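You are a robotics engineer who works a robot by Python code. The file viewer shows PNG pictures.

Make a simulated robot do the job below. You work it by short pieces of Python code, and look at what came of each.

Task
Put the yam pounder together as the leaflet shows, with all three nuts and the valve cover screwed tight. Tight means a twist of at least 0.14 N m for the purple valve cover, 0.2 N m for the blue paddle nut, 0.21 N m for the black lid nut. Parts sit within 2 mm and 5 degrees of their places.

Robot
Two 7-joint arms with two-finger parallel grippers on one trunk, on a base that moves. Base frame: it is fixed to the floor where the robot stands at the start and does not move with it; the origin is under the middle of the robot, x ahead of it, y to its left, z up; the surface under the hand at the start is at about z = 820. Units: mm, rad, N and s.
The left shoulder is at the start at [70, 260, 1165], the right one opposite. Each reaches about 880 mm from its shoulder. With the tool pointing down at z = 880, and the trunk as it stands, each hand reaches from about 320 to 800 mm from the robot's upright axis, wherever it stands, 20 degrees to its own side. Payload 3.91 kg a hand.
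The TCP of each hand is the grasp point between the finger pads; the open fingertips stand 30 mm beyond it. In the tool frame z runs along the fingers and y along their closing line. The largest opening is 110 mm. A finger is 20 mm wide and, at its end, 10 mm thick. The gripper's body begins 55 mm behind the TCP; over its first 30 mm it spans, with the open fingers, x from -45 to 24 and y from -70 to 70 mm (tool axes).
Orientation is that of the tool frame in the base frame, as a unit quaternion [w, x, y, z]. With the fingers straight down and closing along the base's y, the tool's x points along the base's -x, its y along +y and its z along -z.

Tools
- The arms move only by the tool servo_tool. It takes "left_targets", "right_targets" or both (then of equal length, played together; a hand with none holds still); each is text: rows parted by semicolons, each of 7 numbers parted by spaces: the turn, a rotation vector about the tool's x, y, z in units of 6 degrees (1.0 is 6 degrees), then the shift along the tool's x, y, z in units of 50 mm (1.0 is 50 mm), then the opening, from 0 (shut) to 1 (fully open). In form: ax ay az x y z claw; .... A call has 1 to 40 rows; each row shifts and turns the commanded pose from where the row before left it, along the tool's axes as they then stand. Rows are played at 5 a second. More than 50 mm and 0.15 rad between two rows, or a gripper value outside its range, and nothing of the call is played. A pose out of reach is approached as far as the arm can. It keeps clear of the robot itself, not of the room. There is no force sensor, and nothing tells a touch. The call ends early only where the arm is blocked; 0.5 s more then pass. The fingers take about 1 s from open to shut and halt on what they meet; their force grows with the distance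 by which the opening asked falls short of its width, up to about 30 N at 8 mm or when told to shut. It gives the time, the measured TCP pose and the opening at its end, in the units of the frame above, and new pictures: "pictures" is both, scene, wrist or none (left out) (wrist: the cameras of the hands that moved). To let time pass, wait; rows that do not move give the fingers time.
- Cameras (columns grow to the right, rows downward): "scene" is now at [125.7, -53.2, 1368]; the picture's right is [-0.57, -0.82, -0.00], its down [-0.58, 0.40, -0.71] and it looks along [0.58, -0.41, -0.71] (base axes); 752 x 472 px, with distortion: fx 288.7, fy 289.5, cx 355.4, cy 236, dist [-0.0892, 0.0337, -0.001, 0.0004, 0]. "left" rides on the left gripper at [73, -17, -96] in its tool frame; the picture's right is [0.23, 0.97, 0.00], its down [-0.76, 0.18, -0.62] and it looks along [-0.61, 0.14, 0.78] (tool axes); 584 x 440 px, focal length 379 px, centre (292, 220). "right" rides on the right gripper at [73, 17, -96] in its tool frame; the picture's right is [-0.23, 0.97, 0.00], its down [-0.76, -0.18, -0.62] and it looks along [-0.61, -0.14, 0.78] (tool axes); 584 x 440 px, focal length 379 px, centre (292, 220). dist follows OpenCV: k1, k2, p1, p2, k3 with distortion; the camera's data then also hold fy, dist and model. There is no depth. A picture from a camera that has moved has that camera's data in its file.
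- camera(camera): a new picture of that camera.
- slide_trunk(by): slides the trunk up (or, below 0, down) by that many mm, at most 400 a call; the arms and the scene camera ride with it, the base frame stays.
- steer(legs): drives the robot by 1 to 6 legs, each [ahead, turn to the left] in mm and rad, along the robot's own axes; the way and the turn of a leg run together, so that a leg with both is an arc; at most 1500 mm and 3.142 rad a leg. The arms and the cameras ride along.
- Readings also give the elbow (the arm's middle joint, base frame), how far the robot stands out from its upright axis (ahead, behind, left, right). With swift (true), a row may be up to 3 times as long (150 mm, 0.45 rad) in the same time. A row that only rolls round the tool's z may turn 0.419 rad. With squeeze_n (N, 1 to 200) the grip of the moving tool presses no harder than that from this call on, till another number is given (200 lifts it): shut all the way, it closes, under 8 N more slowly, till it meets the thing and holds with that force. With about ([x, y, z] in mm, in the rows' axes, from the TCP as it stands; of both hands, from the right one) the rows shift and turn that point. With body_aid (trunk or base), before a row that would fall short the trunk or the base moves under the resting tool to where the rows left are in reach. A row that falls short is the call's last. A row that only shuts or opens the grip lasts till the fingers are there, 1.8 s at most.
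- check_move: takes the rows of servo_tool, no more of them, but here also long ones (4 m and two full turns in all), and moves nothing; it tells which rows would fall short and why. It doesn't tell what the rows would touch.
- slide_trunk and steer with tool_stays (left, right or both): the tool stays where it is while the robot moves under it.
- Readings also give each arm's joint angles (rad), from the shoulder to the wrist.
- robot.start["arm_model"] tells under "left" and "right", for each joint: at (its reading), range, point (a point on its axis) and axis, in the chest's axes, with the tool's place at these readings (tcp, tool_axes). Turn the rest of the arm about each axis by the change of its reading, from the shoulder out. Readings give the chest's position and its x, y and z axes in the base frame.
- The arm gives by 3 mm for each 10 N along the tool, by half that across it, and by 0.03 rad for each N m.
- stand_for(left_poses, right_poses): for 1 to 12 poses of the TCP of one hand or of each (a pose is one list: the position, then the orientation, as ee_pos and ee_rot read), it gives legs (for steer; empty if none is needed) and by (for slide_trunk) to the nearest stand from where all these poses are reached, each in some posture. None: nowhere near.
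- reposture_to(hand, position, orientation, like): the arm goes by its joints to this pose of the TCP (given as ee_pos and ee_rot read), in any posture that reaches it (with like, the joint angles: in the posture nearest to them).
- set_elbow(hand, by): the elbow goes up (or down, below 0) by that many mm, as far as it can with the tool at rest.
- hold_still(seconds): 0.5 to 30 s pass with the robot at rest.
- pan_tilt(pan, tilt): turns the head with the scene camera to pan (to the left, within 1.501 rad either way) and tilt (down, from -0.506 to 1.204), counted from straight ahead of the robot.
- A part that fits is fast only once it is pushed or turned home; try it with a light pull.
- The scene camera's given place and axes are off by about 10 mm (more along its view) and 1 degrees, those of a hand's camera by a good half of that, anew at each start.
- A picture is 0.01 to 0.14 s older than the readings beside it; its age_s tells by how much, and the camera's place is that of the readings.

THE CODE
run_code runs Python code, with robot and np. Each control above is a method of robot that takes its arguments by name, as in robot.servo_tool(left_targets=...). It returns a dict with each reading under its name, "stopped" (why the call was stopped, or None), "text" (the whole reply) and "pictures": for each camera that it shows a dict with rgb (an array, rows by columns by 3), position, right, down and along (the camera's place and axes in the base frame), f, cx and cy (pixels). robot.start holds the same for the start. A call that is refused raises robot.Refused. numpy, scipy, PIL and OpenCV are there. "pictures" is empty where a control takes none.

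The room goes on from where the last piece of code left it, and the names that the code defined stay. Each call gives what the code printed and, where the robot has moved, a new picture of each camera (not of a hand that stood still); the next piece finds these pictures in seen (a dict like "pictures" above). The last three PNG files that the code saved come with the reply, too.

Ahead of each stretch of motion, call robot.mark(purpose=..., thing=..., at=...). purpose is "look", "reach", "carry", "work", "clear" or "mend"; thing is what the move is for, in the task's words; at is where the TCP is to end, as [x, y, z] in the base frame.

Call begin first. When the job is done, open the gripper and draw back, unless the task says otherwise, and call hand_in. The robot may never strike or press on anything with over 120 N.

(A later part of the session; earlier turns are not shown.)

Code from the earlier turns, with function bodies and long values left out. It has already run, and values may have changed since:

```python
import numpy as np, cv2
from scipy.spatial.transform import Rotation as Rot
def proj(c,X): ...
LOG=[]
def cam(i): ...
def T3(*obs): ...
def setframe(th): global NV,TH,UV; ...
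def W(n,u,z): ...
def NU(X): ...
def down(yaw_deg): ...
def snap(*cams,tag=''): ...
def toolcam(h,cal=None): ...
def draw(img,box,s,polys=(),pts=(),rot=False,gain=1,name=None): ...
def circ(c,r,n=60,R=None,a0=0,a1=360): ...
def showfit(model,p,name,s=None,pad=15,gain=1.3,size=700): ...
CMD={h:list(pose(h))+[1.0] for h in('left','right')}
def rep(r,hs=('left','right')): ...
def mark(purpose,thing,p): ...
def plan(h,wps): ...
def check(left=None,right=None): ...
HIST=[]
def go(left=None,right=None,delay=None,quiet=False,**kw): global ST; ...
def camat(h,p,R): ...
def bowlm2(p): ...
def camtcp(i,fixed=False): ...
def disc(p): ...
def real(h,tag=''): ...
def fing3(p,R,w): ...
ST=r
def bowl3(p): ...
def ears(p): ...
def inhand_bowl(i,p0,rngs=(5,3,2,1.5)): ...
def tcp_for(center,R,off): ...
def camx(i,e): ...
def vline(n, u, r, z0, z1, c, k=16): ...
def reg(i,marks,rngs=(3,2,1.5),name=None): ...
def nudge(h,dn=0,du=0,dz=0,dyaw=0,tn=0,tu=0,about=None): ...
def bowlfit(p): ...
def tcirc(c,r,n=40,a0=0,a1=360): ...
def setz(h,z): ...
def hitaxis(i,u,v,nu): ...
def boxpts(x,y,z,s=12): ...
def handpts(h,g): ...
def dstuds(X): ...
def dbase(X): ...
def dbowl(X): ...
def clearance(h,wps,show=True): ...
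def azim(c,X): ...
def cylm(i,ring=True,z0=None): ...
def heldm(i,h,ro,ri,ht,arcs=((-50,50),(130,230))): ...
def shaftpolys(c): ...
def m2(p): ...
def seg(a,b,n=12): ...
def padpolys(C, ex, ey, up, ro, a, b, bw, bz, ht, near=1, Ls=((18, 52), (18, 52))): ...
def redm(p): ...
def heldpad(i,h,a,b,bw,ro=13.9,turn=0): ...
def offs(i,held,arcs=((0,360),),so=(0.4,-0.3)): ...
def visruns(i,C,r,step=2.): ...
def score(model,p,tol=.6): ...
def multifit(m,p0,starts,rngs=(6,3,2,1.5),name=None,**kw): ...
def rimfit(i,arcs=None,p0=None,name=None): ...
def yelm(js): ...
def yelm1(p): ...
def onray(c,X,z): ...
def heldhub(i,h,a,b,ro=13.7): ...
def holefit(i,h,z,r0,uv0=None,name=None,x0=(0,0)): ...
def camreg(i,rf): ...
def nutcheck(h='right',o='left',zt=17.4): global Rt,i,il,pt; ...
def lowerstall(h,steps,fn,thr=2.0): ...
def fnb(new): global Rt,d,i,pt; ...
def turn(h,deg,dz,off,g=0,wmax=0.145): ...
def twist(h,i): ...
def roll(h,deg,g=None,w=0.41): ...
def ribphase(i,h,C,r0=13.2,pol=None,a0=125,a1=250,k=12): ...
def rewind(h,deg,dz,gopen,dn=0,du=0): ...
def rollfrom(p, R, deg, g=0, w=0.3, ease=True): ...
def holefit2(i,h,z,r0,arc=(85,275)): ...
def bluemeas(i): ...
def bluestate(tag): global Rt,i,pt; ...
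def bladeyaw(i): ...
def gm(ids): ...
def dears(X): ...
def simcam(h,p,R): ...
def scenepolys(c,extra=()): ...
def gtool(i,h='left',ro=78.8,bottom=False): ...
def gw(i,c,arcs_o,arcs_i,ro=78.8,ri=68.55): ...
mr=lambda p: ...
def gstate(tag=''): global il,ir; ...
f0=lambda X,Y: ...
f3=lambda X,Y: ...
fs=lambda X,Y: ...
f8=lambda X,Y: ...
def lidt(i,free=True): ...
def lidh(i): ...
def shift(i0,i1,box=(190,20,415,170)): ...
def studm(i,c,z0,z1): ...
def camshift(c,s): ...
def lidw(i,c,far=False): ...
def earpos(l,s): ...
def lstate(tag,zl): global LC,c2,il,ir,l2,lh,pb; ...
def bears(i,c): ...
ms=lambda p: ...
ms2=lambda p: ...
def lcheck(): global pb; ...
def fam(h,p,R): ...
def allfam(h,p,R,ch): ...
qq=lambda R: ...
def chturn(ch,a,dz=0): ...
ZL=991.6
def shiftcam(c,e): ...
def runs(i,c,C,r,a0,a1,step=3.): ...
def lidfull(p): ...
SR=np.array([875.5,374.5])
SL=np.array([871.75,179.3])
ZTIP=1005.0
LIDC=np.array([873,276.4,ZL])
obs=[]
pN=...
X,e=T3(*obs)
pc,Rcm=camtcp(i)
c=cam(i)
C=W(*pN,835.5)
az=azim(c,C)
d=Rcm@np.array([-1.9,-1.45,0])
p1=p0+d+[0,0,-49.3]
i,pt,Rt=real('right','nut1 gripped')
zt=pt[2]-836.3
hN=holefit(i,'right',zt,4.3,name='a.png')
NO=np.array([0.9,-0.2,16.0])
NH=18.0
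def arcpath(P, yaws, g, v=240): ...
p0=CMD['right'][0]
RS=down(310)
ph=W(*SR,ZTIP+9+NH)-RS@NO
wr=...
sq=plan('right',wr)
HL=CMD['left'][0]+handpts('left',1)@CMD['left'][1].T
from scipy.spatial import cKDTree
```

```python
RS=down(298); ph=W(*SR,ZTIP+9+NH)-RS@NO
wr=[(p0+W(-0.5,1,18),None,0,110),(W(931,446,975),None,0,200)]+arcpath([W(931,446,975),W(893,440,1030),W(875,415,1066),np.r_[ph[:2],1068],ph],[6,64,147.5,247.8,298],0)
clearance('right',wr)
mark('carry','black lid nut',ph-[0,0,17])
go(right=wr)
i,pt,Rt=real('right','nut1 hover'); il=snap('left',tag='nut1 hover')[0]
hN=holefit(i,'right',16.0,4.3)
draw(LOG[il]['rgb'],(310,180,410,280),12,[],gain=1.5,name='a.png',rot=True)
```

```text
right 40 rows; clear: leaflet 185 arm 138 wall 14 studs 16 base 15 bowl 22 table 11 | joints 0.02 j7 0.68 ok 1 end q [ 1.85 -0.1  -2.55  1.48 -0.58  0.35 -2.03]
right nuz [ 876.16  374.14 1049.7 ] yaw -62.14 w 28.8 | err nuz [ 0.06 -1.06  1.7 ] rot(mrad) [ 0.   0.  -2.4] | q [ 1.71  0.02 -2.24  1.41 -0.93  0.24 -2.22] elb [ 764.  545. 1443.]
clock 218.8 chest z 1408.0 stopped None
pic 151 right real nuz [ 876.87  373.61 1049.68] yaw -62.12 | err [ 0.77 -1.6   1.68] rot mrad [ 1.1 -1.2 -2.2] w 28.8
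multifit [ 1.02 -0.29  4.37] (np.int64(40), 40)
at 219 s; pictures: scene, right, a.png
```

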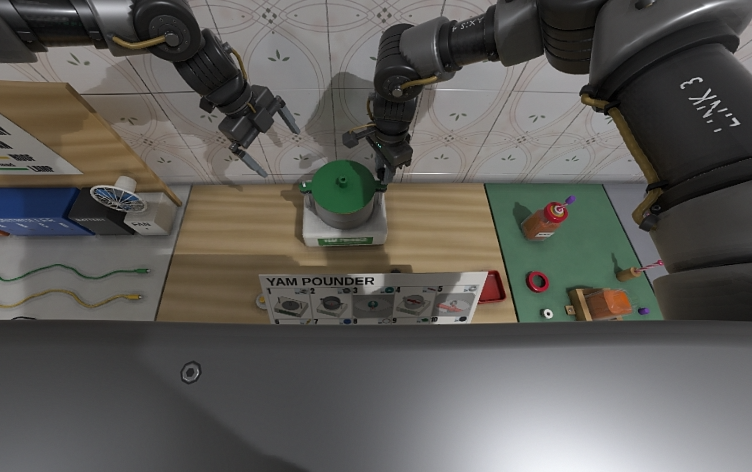

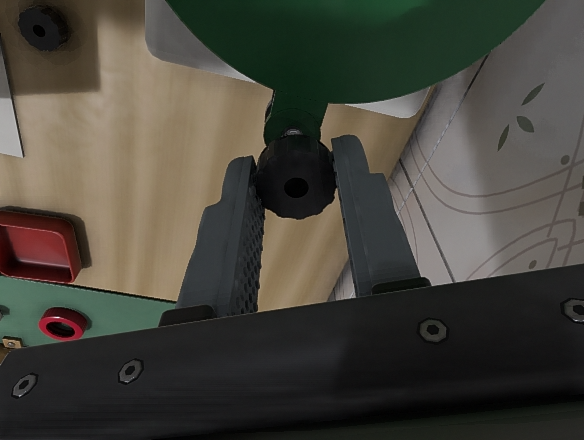

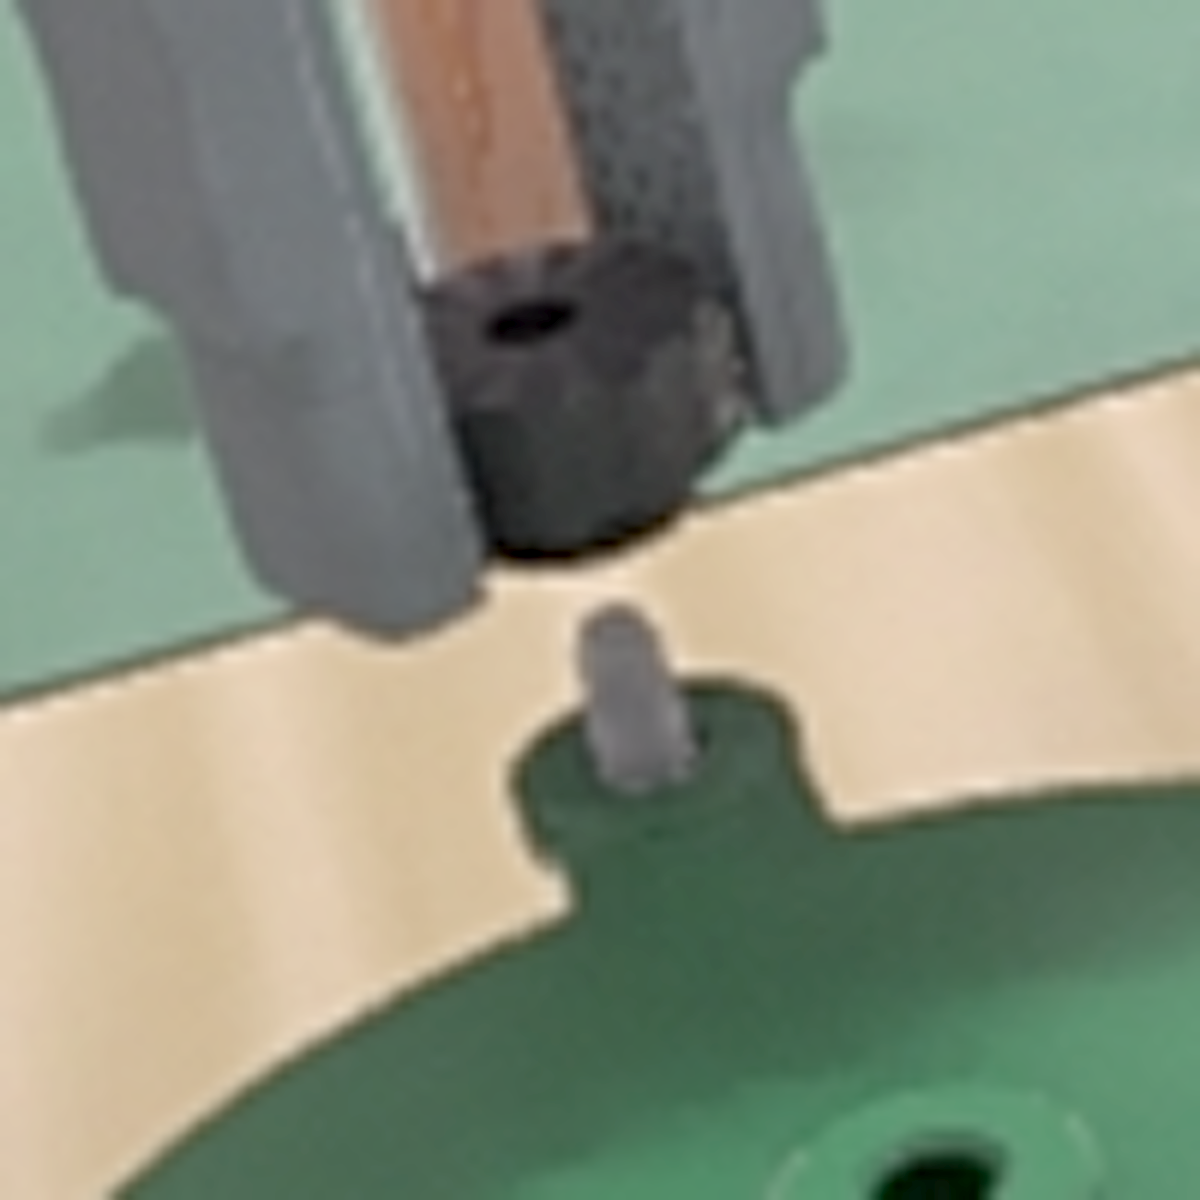

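```python
LYAW=1.0; RLID=80.2
def lidsil(c,a):
    # silhouette of the lid's rim for azimuths a (deg), seen from camera c
    a=np.radians(a); er=np.cos(a)[:,None]*NV+np.sin(a)[:,None]*UV; P=W(*LIDC)+RLID*er; v=np.array(c['position'])-P
    vr=(v*er).sum(1); th=np.arctan2(v[:,2],-vr)
    top=W(*LIDC)+(RLID-1+np.sin(th))[:,None]*er+np.c_[0*a,0*a,-1+np.cos(th)]
    bot=W(*LIDC)+(RLID-.2)*er-[0,0,5.0]
    return np.where((vr<0)[:,None],top,bot)
def occl(i,c,P,w=None):
    # points hidden by the camera's own gripper, or outside the picture
    h=LOG[i]['cam']; uv=proj(c,P); ok=((P-c['position'])@c['along']>20)&(uv[:,0]>4)&(uv[:,0]<580)&(uv[:,1]>4)&(uv[:,1]<(343-uv[:,0]*.145 if h=='right' else 244+uv[:,0]*.155))
    w=LOG[i][h+'_w']/2; t=toolcam(h)
    for s in(1,-1):
        Q=np.array([[x,s*(w+y),z] for x in(-12,12) for y,z in((-1,31),(11,31),(-1,-55),(22,-55),(16,8))],float)
        hull=cv2.convexHull(proj(t,Q).astype(np.float32)); ok&=np.array([cv2.pointPolygonTest(hull,(float(a),float(b)),True)<-2 for a,b in uv])
    return ok
def splitruns(a,ok,k=4):
    out=[];cur=[]
    for x,o in zip(a,ok):
        if o: cur.append(x)
        else:
            if len(cur)>=k: out.append(np.array(cur))
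            cur=[]
    if len(cur)>=k: out.append(np.array(cur))
    return out
def lidmarks(i,c0,boss=True,hide=None):
    a=np.arange(-79,281,1.5); ear=(np.abs((a-(90-LYAW)+90)%180-90)<10.5)
    ok=occl(i,c0,lidsil(c0,a))&~ear
    if hide is not None: ok&=~hide(lidsil(c0,a))
    rr=splitruns(a,ok)
    bs=boss and occl(i,c0,circ(W(*LIDC),11,8)).all() and occl(i,c0,circ(W(*LIDC)+[0,0,22],11,8)).all()
    necks=[]
    for s in(1,-1):
        e=s*W(np.sin(np.radians(LYAW)),np.cos(np.radians(LYAW)),0); t=np.array([-e[1],e[0],0])
        for sg in(1,-1):
            A=W(*LIDC)+sg*NECK*t; L=seg(A+80.5*e,A+90*e,7)
            if (np.array(c0['position'])-A)@(sg*t)>0: L=L-[0,0,5]
            if occl(i,c0,L).all() and np.linalg.norm(L[0]-c0['position'])<230: necks.append(L)
    def m(e):
        c=shiftcam(c0,e); out=[(i,c,lidsil(c,r),None) for r in rr]+[(i,c,L,None) for L in necks]
        if bs:
            az=azim(c,W(*LIDC)); out+=[(i,c,circ(W(*LIDC),11,12,a0=az-70,a1=az+70),None)]+[(i,c,L,None) for L in vline(*LIDC[:2],11,ZL+3,ZL+18,c,8)]
            if boss==True: out+=[(i,c,circ(W(*LIDC)+[0,0,21.4],4.45,20),[0,1,0])]
        return out
    return m
NECK=11.0
def lidreg(i,name=None,e0=(0,0,0),zfix=None,**kw):
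    c0=cam(i); m=lidmarks(i,c0,**kw)
    if zfix is None: e=multifit(m,list(e0),[np.array([a,b,0.]) for a,b in((0,0),(1.5,0),(-1.5,0),(0,2),(0,-2))],rngs=(5,3,2,1.5),thr=2,prior=[4,4,2.5])
    else: e=np.r_[multifit(lambda p:m([p[0],p[1],zfix]),list(e0[:2]),[np.array([a,b]) for a,b in((0,0),(1.5,0),(-1.5,0),(0,2),(0,-2))],rngs=(5,3,2,1.5),thr=2),zfix]
    if name: showfit(m,e,name,size=1500,gain=1.6)
    return e
eo=lidreg(i,'a.png'); el=lidreg(il,'b.png',e0=(0.4,-3,0.5))
pc,Rcm=camtcp(i); hole=NU(pc+Rcm@np.array([hN[0],hN[1],16.0]))+eo; bot=NU(pc+Rcm@np.array([hN[0],hN[1],34.0]))+eo; print('own: hole',hole,'stud - bottom',SR-bot[:2],'gap',bot[2]-ZTIP)
cl=shiftcam(cam(il),el)
mh=lambda p:[(il,cl,circ(W(p[0],hole[1],p[1]),4.3,24),[1/3]*3)]
hl=multifit(mh,[hole[0],hole[2]],[np.array([a,b]) for a in(-1,1) for b in(-1.5,0,1.5)],rngs=(2.5,1.5),thr=1.5); print('left: hole n,z',hl)
C=W(hl[0],hole[1],hl[1])
draw(LOG[il]['rgb'],(330,200,395,270),18,[proj(cl,X) for X in(circ(C,4.3),circ(C,14.6),circ(C-[0,0,13],14.6),circ(C-[0,0,18],10),circ(W(*SR,ZTIP),3))],gain=1.5,name='c.png',rot=True)
```

```text
multifit [-0.11 -0.07  0.2 ] (np.int64(62), 78)
multifit [ 0.37 -0.74 -0.69] (np.int64(248), 261)
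own: hole [ 876.19  372.61 1033.87] stud - bottom [-0.66  1.92] gap 10.872901696272152
multifit [ 876.09 1034.59] (np.int64(23), 24)
left: hole n,z [ 876.09 1034.59]
at 219 s; pictures: a.png, b.png, c.png
```

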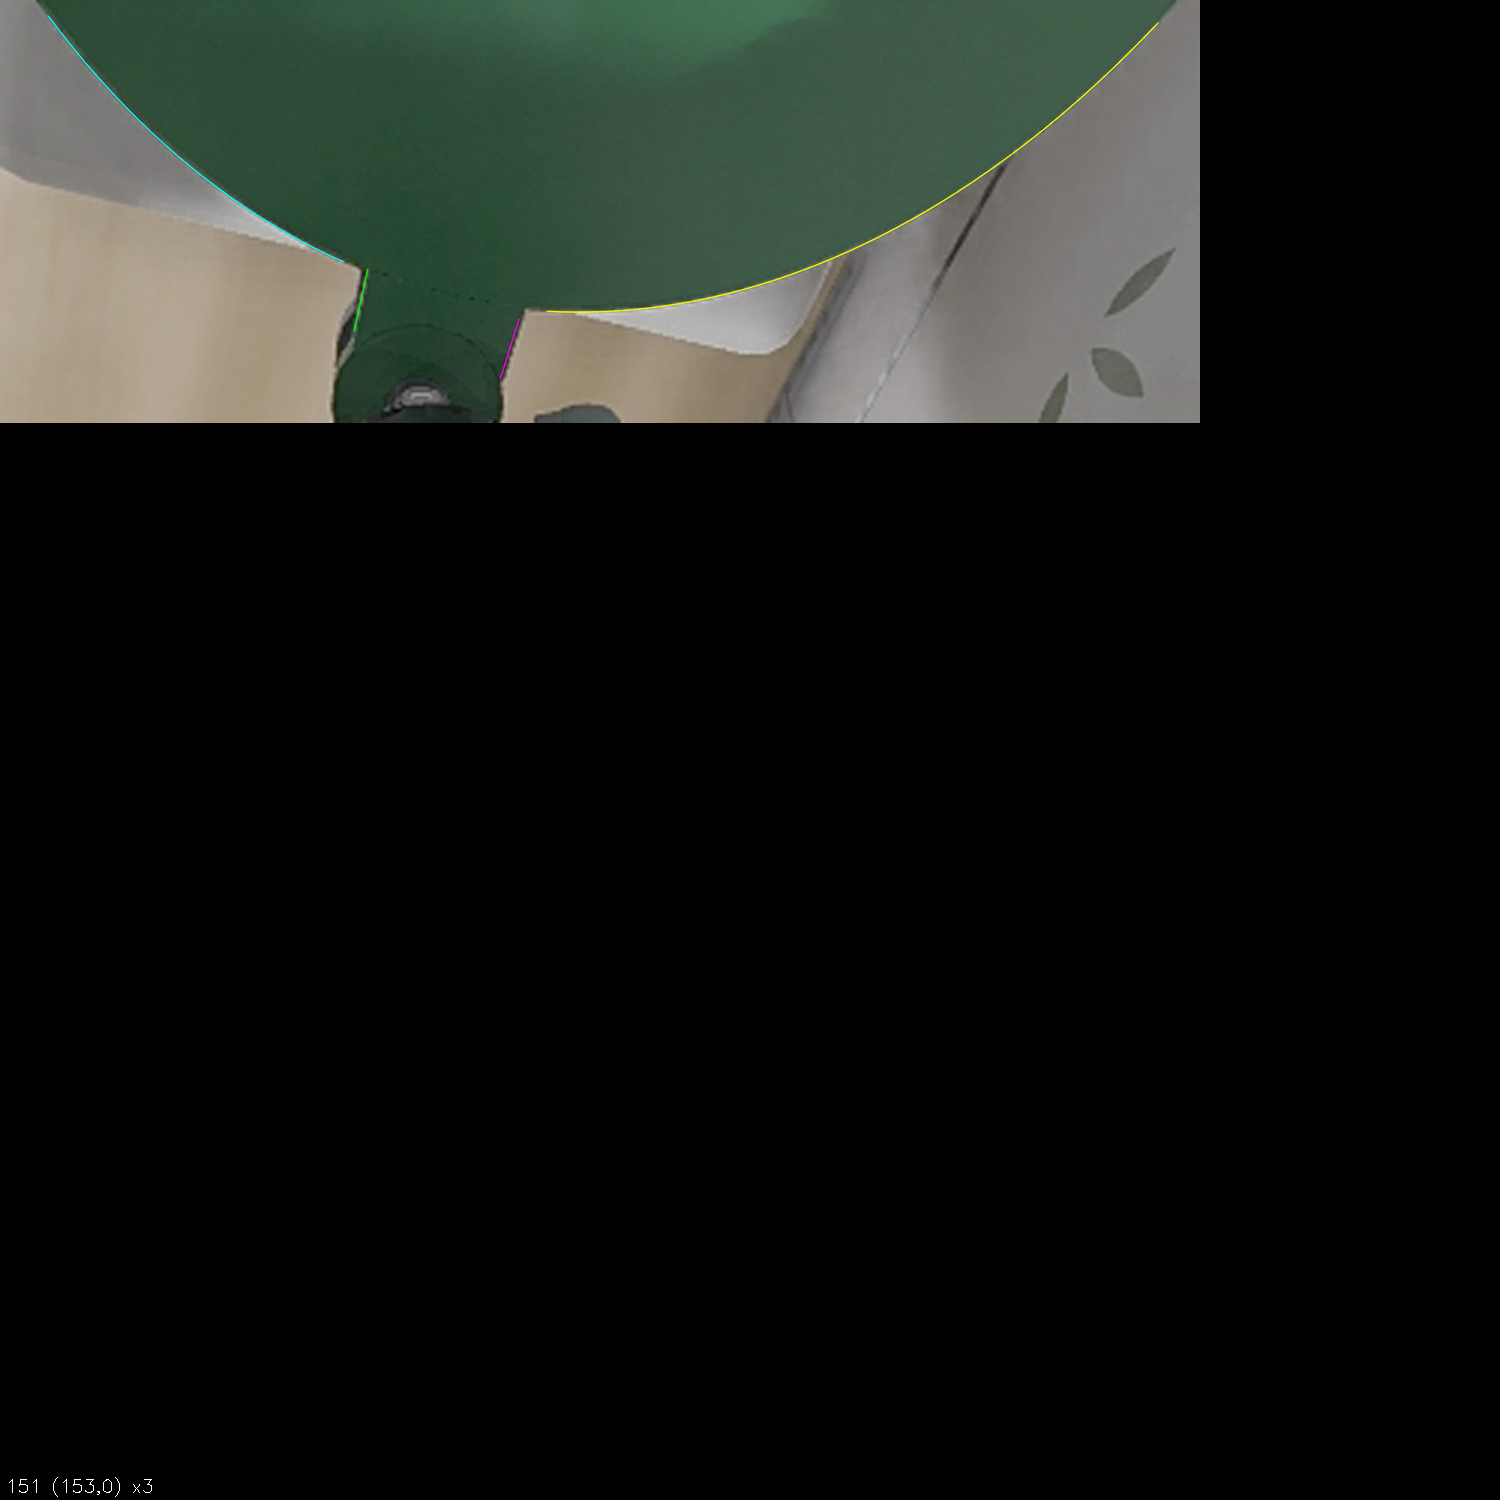

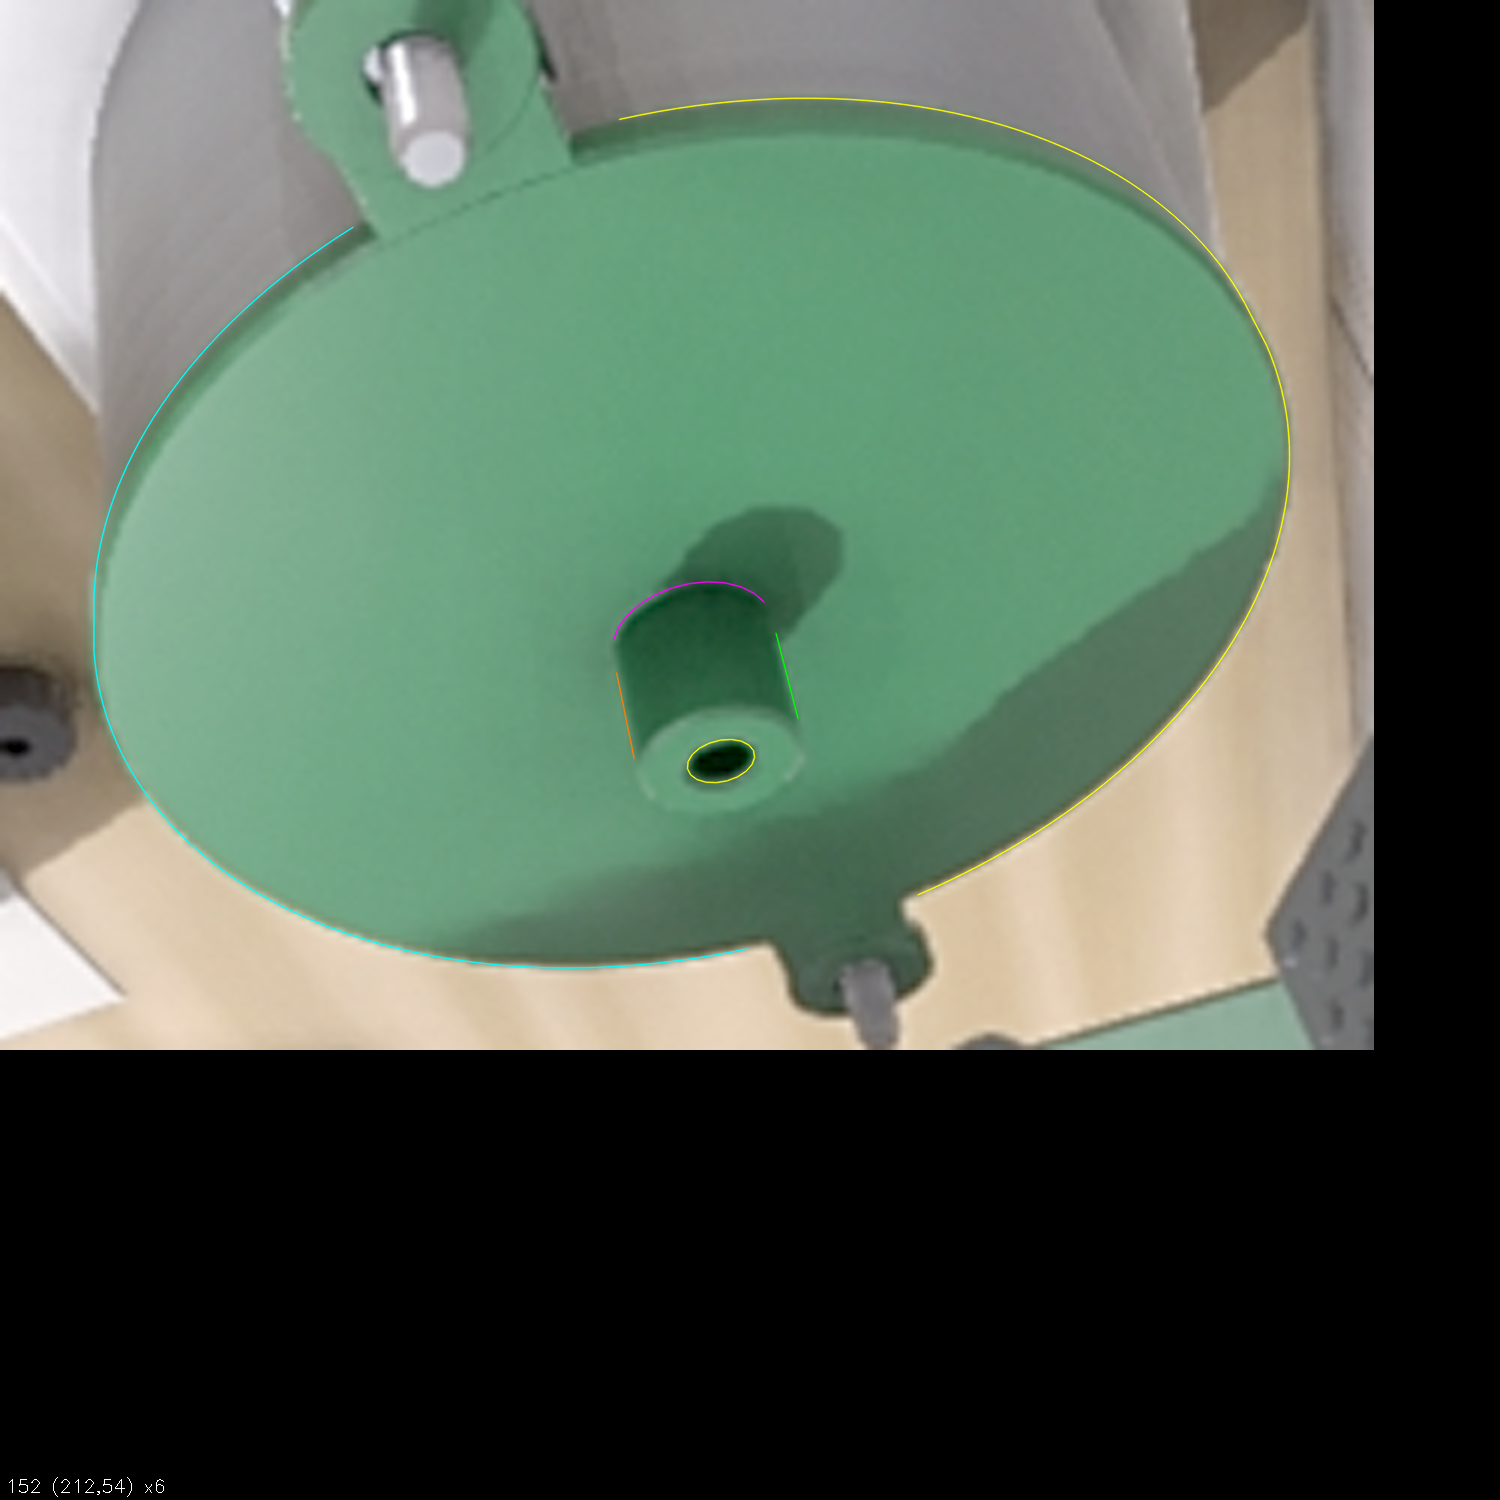

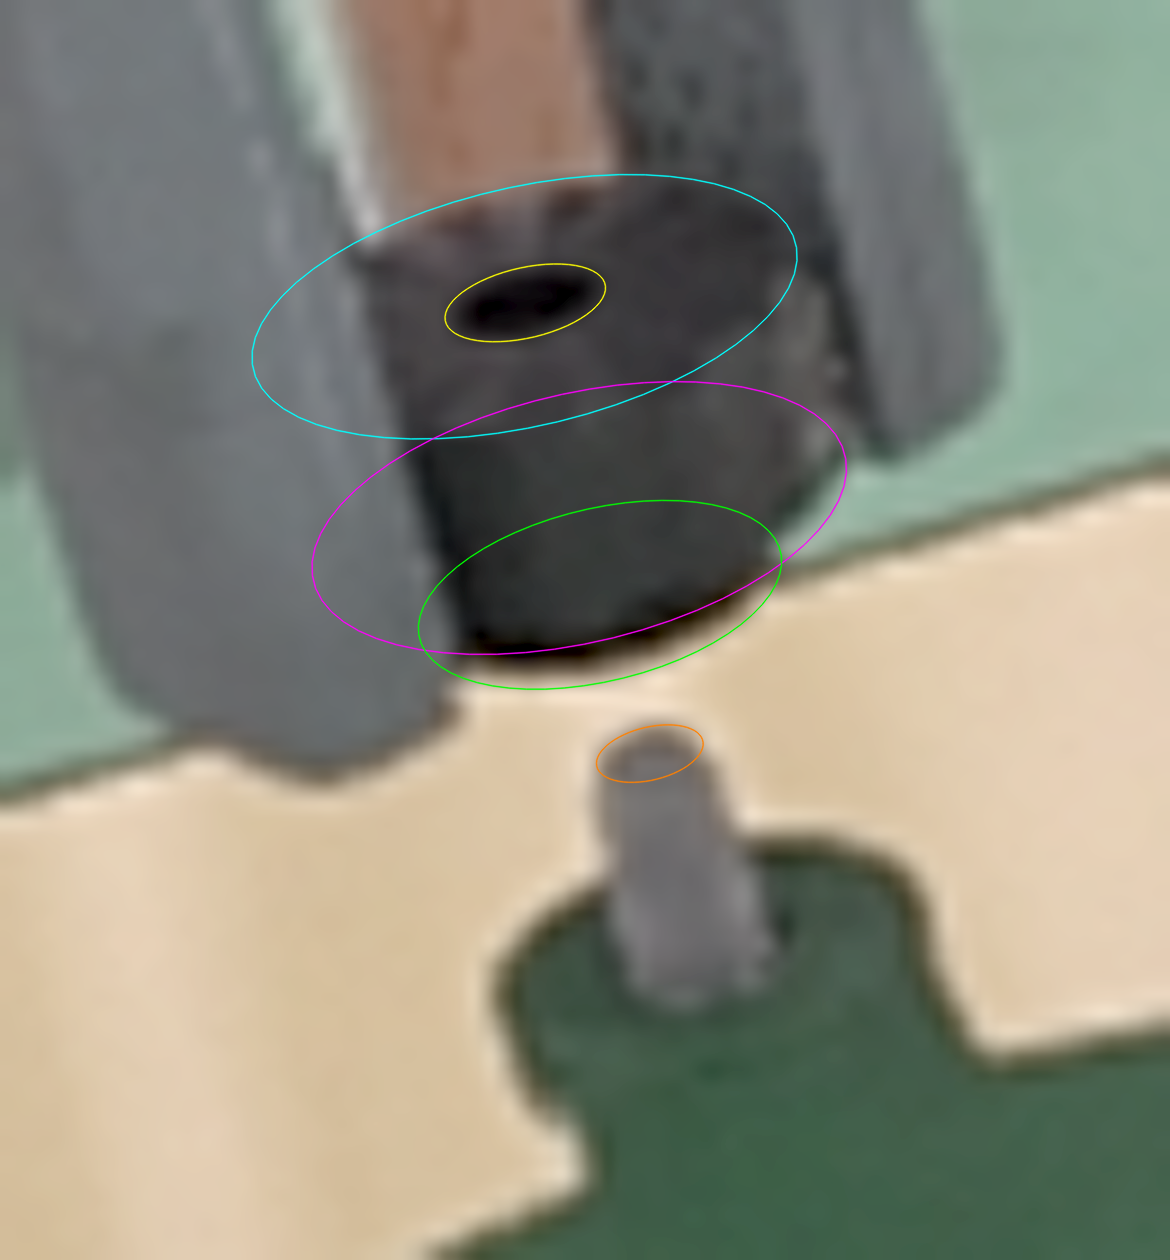

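```python
NH=17.0
def nstate(h,S,zt,obs,tag='',box=None,r0=4.3,show=True):
    global i,il,hN,eo,hole
    i,pt,Rt=real(h,tag); hN=holefit(i,h,zt,r0); eo=lidreg(i)
    pc,Rcm=camtcp(i); hole=NU(pc+Rcm@np.array([hN[0],hN[1],zt]))+eo; bot=NU(pc+Rcm@np.array([hN[0],hN[1],zt+NH]))+eo
    print(' own: hole',hole,'stud - bottom',S-bot[:2],'bottom-tip %.1f  above ear %.1f'%(bot[2]-ZTIP,bot[2]-ZL))
    if obs:
        il=snap(obs,tag=tag)[0]; el=lidreg(il); cl=shiftcam(cam(il),el)
        mh=lambda p:[(il,cl,circ(W(p[0],hole[1],p[1]),r0,24),[1/3]*3)]
        hl=multifit(mh,[hole[0],hole[2]],[np.array([a,b]) for a in(-1,1) for b in(-1.5,0,1.5)],rngs=(2.5,1.5),thr=1.5); print(' obs: hole n,z',hl,' above ear %.1f'%(hl[1]-NH-ZL))
        if show:
            C=W(hl[0],hole[1],hl[1]); uv=proj(cl,C-[0,0,14])[0].astype(int)
            draw(LOG[il]['rgb'],(uv[0]-35,uv[1]-35,uv[0]+35,uv[1]+35),14,[proj(cl,X) for X in(circ(C,r0),circ(W(*S,ZTIP),3))],gain=1.6,name='c.png',rot=True)
    return S-bot[:2],bot[2]
p1,R1=nudge('right',-0.6,2.1,-4)
go(right=[(p1,None,0,25),(p1-[0,0,6.3],None,0,20)])
d,zb=nstate('right',SR,15.4,'left','nut1 over tip')
```

```text
right nuz [ 875.47  376.63 1040.7 ] yaw -62.30 w 28.8 | err nuz [-0.03 -0.67  3.  ] rot(mrad) [-1.2 -2.6 -5.2] | q [ 1.68  0.03 -2.19  1.4  -0.97  0.21 -2.25] elb [ 770.  548. 1428.]
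clock 219.7 chest z 1406.2 stopped None
pic 153 right real nuz [ 876.64  376.02 1040.12] yaw -62.27 | err [ 1.14 -1.28  2.42] rot mrad [-0.3 -1.7 -4.8] w 28.8
multifit [ 1.43 -0.21  4.34] (np.int64(40), 40)
multifit [-0.3   0.03  0.24] (np.int64(63), 76)
 own: hole [ 875.76  374.74 1024.82] stud - bottom [-0.23 -0.24] bottom-tip 2.8  above ear 16.2
multifit [ 0.22 -0.86 -0.85] (np.int64(247), 261)
multifit [ 875.58 1025.28] (np.int64(24), 24)
 obs: hole n,z [ 875.58 1025.28]  above ear 16.7
at 220 s; pictures: scene, right, c.png
```

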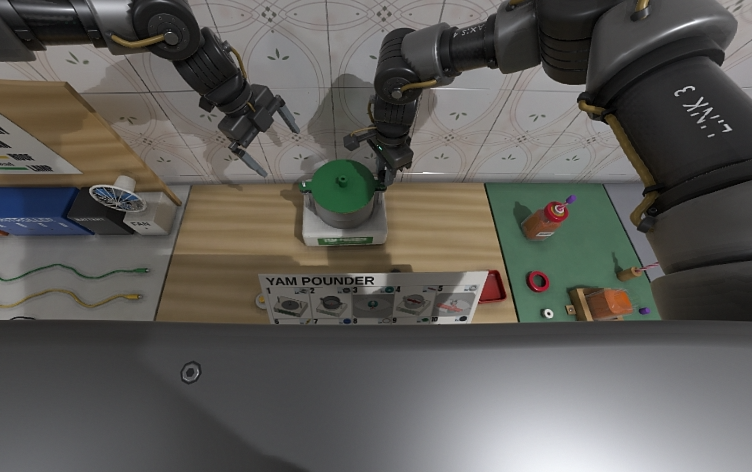

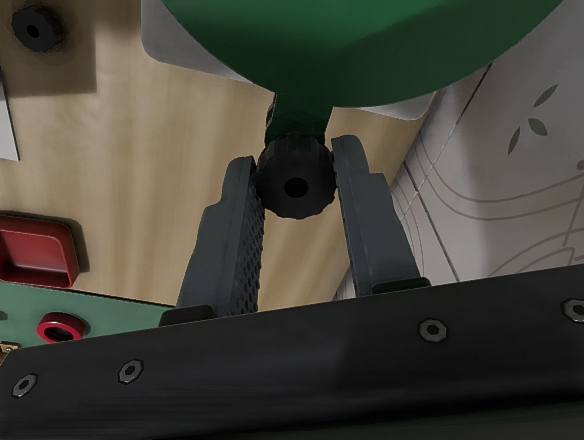

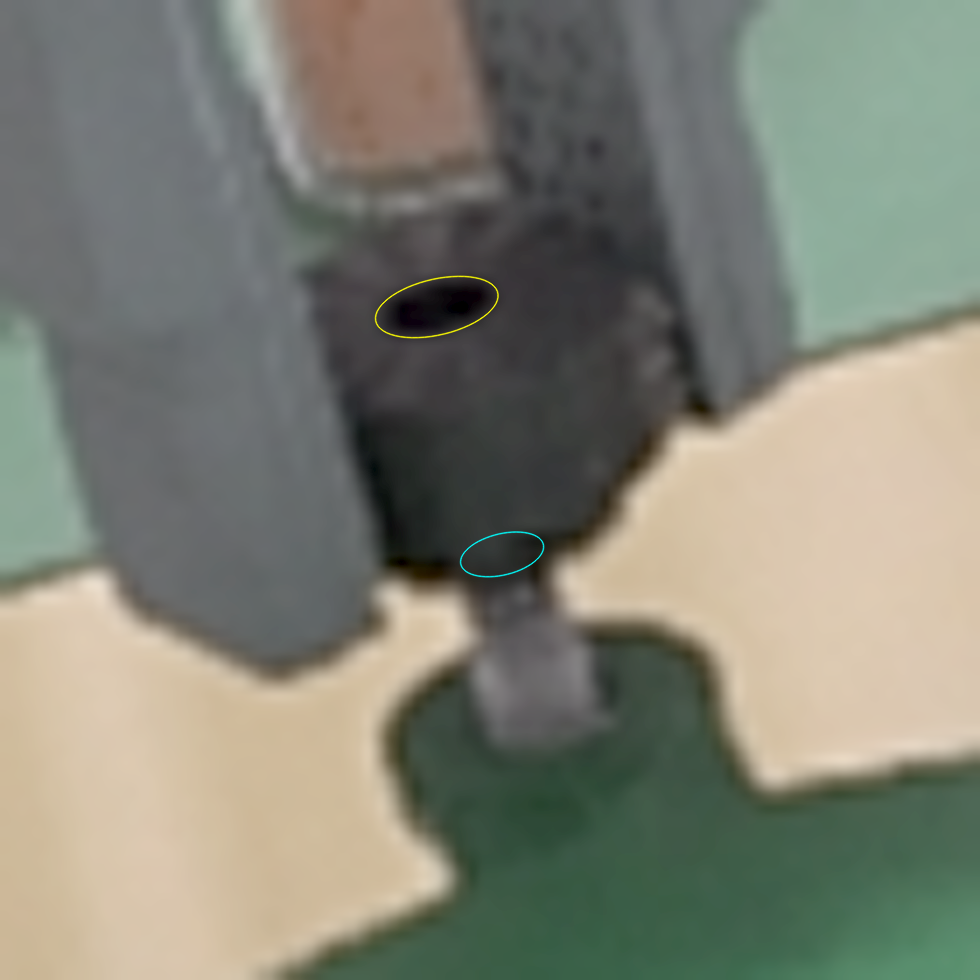

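```python
zc0=CMD['right'][0][2]; zb0=zb
for s in(8.5,5.5):
    go(right=[(setz('right',CMD['right'][0][2]-s),None,0,15)],quiet=True)
    d,zb=nstate('right',SR,15.4,'left','nut1 lowering'); lag=(zb-zb0)-(CMD['right'][0][2]-zc0); print('lowered',zc0-CMD['right'][0][2],'lag %.1f'%lag)
    if lag>2: break
```

```text
pic 155 right real nuz [ 875.71  376.55 1030.49] yaw -62.32 | err [ 0.21 -0.75  1.29] rot mrad [ 1.7 -2.5 -5.5] w 28.8
multifit [ 1.4  -0.16  4.3 ] (np.int64(39), 40)
multifit [ 0.32 -0.98  1.68] (np.int64(63), 71)
 own: hole [ 875.31  374.49 1016.6 ] stud - bottom [0.24 0.04] bottom-tip -5.4  above ear 8.0
multifit [ 0.19 -0.85 -0.59] (np.int64(247), 261)
multifit [ 875.23 1016.8 ] (np.int64(22), 24)
 obs: hole n,z [ 875.23 1016.8 ]  above ear 8.2
lowered 8.5 lag 0.3
pic 157 right real nuz [ 876.43  376.53 1029.69] yaw -62.29 | err [ 0.93 -0.77  5.99] rot mrad [ 1.4 -0.1 -5.1] w 28.8
multifit [ 1.45 -0.19  4.29] (np.int64(40), 40)
multifit [-0.09 -0.9   0.35] (np.int64(62), 71)
 own: hole [ 875.62  374.21 1014.64] stud - bottom [-0.13  0.31] bottom-tip -7.4  above ear 6.0
multifit [ 1.37  0.65 -0.1 ] (np.int64(246), 261)
multifit [ 875.47 1014.74] (np.int64(21), 24)
 obs: hole n,z [ 875.47 1014.74]  above ear 6.1
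lowered 14.0 lag 3.8
at 221 s; pictures: scene, right, c.png
```

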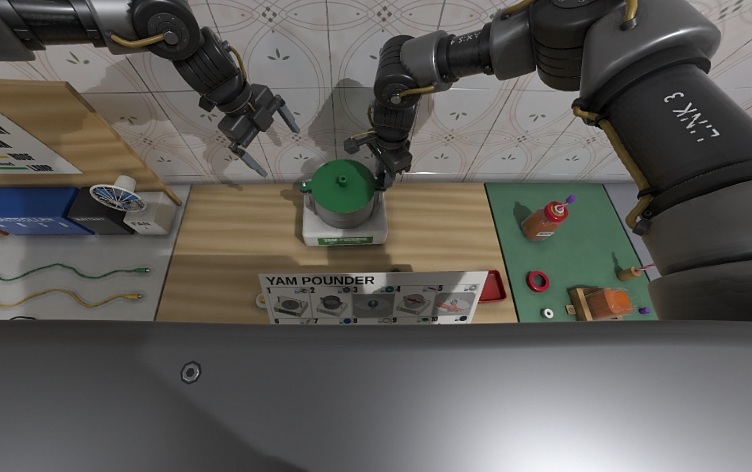

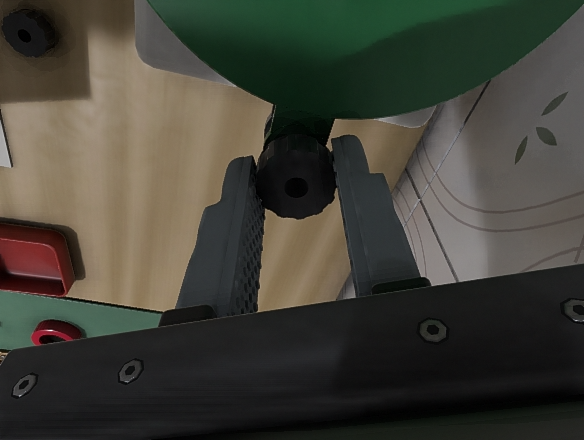

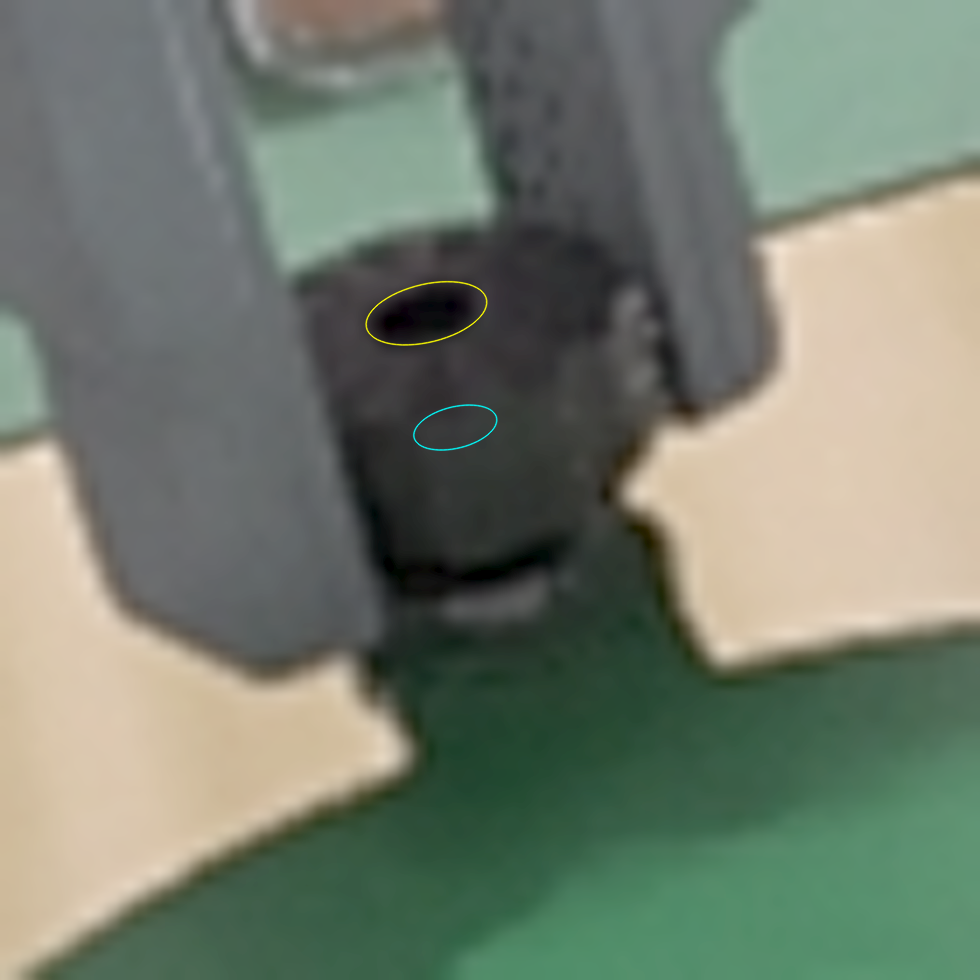

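```python
def rollabout(h,deg,off,w=0.3,ease=True,**kw):
    global ST
    p,R,g=CMD[h]; seq=rollfrom(p,R,deg,w=w,ease=ease); rows=[]; Rp=R
    for _,R1,*_ in seq:
        a=Rot.from_matrix(Rp.T@R1).as_rotvec()[2]; rows.append('0 0 %.5f 0 0 0 %.3f'%(np.degrees(a)/6,g)); Rp=R1
    o=np.array([off[0],off[1],0.])
    r=robot.servo_tool(**{h+'_targets':';'.join(rows)},about=[float(v) for v in o],**kw); ST=r
    CMD[h]=[p+R@o-Rp@o,Rp,g]; HIST.append((r,{k:list(CMD[k]) for k in CMD}))
    if r['stopped'] or 'short' in r['text']: print('!!',r['text'])
    rep(r,[h]); return r
def ribs(i,h,zt): 
    return ribphase(i,h,[hN[0],hN[1],zt+.3],r0=14.1,a0=135,a1=235)
print('ribs before',ribs(i,'right',15.4))
mark('work','black lid nut',CMD['right'][0]-[0,0,2])
r=rollabout('right',-288,(1.4,-0.2),w=0.28)
d,zb=nstate('right',SR,15.4,'left','nut1 stroke 1'); twist('right',i); print('ribs',ribs(i,'right',15.4))
```

```text
ribs before (np.float64(6.0), np.float64(0.35))
right nuz [ 876.18  373.61 1028.7 ] yaw 9.67 w 28.6 | err nuz [ 0.17 -2.11  5.  ] rot(mrad) [-2.8  4.9 -5.8] | q [ 1.48  0.1  -1.83  1.29 -1.29 -0.02  2.59] elb [ 766.  570. 1362.]
clock 225.8 chest z 1402.2 stopped None
pic 159 right real nuz [ 876.58  373.39 1028.66] yaw 9.67 | err [ 0.57 -2.33  4.96] rot mrad [-2.5  3.5 -5.8] w 28.6
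multifit [ 1.25 -0.22  4.25] (np.int64(36), 40)
multifit [-2.86  1.92  6.59] (np.int64(26), 26)
 own: hole [ 872.68  375.71 1019.83] stud - bottom [ 2.76 -1.26] bottom-tip -2.2  above ear 11.2
multifit [0.84 0.35 0.97] (np.int64(240), 261)
multifit [ 871.68 1018.33] (np.int64(0), 24)
 obs: hole n,z [ 871.68 1018.33]  above ear 9.7
   twist lag mrad: camera -5.7 reading -5.8  j7 2.587  width 28.6
ribs (np.float64(6.1), np.float64(0.31))
at 226 s; pictures: scene, right, c.png
```

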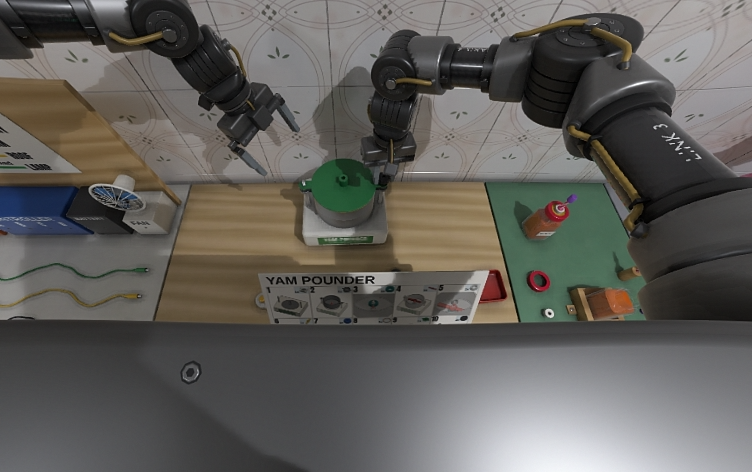

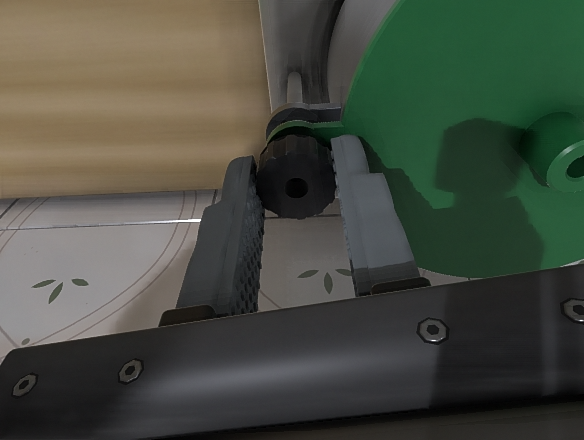

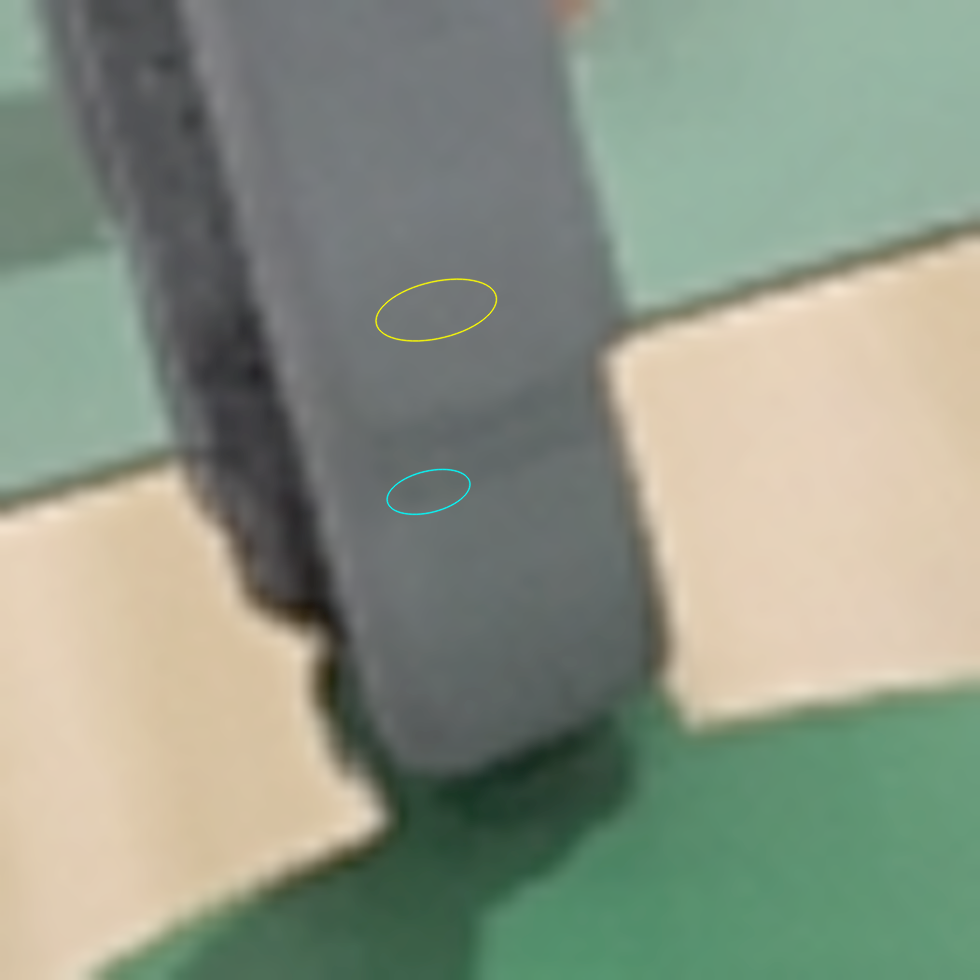

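```python
def occl(i,c,P,w=None):
    h=LOG[i]['cam']; uv=proj(c,P); ok=((P-c['position'])@c['along']>20)&(uv[:,0]>4)&(uv[:,0]<580)&(uv[:,1]>4)&(uv[:,1]<(348.5-uv[:,0]*.15 if h=='right' else 250+uv[:,0]*.155))
    w=LOG[i][h+'_w']/2; t=toolcam(h)
    for s in(1,-1):
        Q=np.array([[x,s*(w+y),z] for x in(-11,11) for y,z in((-1,31),(10,31),(-1,-45),(18,-45),(15,10))],float)
        hull=cv2.convexHull(proj(t,Q).astype(np.float32)); ok&=np.array([cv2.pointPolygonTest(hull,(float(a),float(b)),True)<-2 for a,b in uv])
    return ok
def lidmarks(i,c0,boss=True,hide=None):
    a=np.arange(-79,281,1.5); ear=(np.abs((a-(90-LYAW)+90)%180-90)<10.5)
    ok=occl(i,c0,lidsil(c0,a))&~ear
    if hide is not None: ok&=~hide(lidsil(c0,a))
    rr=splitruns(a,ok); ex=[]
    for s in(1,-1):
        e=s*W(np.sin(np.radians(LYAW)),np.cos(np.radians(LYAW)),0); t=np.array([-e[1],e[0],0])
        for sg in(1,-1):
            A=W(*LIDC)+sg*11.1*t; L=seg(A+80.5*e,A+90*e,7)
            if (np.array(c0['position'])-A)@(sg*t)>0: L=L-[0,0,5]
            if np.linalg.norm(L[0]-c0['position'])<230: ex.append((L,None))
    if boss:
        az=azim(c0,W(*LIDC)); ex+=[(circ(W(*LIDC),11,16,a0=az-70,a1=az+70),None)]+[(L,None) for L in vline(*LIDC[:2],11,ZL+3,ZL+18,c0,10)]
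        if boss==True: ex+=[(circ(W(*LIDC)+[0,0,21.4],4.45,24),[0,1,0])]
    ex2=[(L[r],pol) for L,pol in ex for r in splitruns(np.arange(len(L)),occl(i,c0,L))]
    def m(e):
        c=shiftcam(c0,e); return [(i,c,lidsil(c,r),None) for r in rr]+[(i,c,L,pol) for L,pol in ex2]
    return m
eo=lidreg(i,'a.png'); pc,Rcm=camtcp(i); print('hole',NU(pc+Rcm@np.array([hN[0],hN[1],15.4]))+eo)
p0,R0,_=CMD['right']; piv=NU(p0+R0@np.array([1.4,-0.2,0])); print('cmd pivot',piv)
tgt=np.array([874.9,375.7,1026.3])-NU(p0)
w,p1,R1=rewind('right',300,tgt[2],0.37,tgt[0],tgt[1]); w+=rollfrom(p1,R1,-300)
o=clearance('right',w); print('to left hand',min(cKDTree(HL).query(p+handpts('right',.37)@R.T)[0].min() for p,R,g in plan('right',w)))
mark('work','black lid nut',p1)
r=go(right=w,squeeze_n=16)
def nutnow(h,tag,ztop):
    # the hole lies on the stud: its ray gives its height
    global i,hN,eo
    S=SR if h=='right' else SL
    i,pt,Rt=real(h,tag); pc,Rcm=camtcp(i); eo=lidreg(i); zt=pc[2]+eo[2]-ztop; hN=holefit(i,h,zt,4.3)
    c=shiftcam(cam(i),eo); X=pc+W(*eo)+Rcm@np.array([hN[0],hN[1],zt]); o=np.array(c['position']); dd=X-o; t=((W(*S,0)-o)[:2]@dd[:2])/(dd[:2]@dd[:2]); Y=o+t*dd
    print(' tcp z %.1f; nut top z %.2f (above ear %.2f), side miss %.2f, in tool'%(pc[2]+eo[2],Y[2],Y[2]-NH-ZL,np.linalg.norm(NU(Y)[:2]-S)),Rcm.T@(Y-pc-W(*eo)),'ribs',ribs(i,h,zt)); twist(h,i); return Y[2]
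zn=nutnow('right','nut1 stroke 2',1012.6)
```

```text
multifit [-0.27  1.19  0.45] (np.int64(63), 80)
hole [ 875.27  374.99 1013.69]
cmd pivot [ 874.67  376.16 1023.7 ]
right 36 rows; clear: leaflet 147 arm 216 wall 14 studs 4 base 94 bowl 9 table 175 | joints 0.02 j7 0.42 ok 1 end q [ 1.37  0.12 -1.61  1.25 -1.45 -0.17  2.5 ]
to left hand 73.36374251090015
right nuz [ 875.63  374.44 1028.7 ] yaw 9.56 w 28.6 | err nuz [ 0.73 -1.26  2.4 ] rot(mrad) [ 0.   0.  -7.8] | q [ 1.49  0.1  -1.86  1.3  -1.26 -0.    2.6 ] elb [ 765.  570. 1367.]
clock 234.5 chest z 1406.2 stopped None
pic 161 right real nuz [ 875.01  374.32 1027.01] yaw 9.47 | err [ 0.11 -1.38  0.71] rot mrad [ 2.  -1.1 -9.3] w 28.6
multifit [0.15 0.81 1.91] (np.int64(50), 67)
multifit [-0.25 -0.26  4.3 ] (np.int64(36), 40)
 tcp z 1028.5; nut top z 1012.30 (above ear 3.70), side miss 0.79, in tool [-0.45 -0.3  16.19] ribs (np.float64(2.6), np.float64(0.38))
   twist lag mrad: camera -9.6 reading -7.8  j7 2.601  width 28.6
at 234 s; pictures: scene, a.png
```

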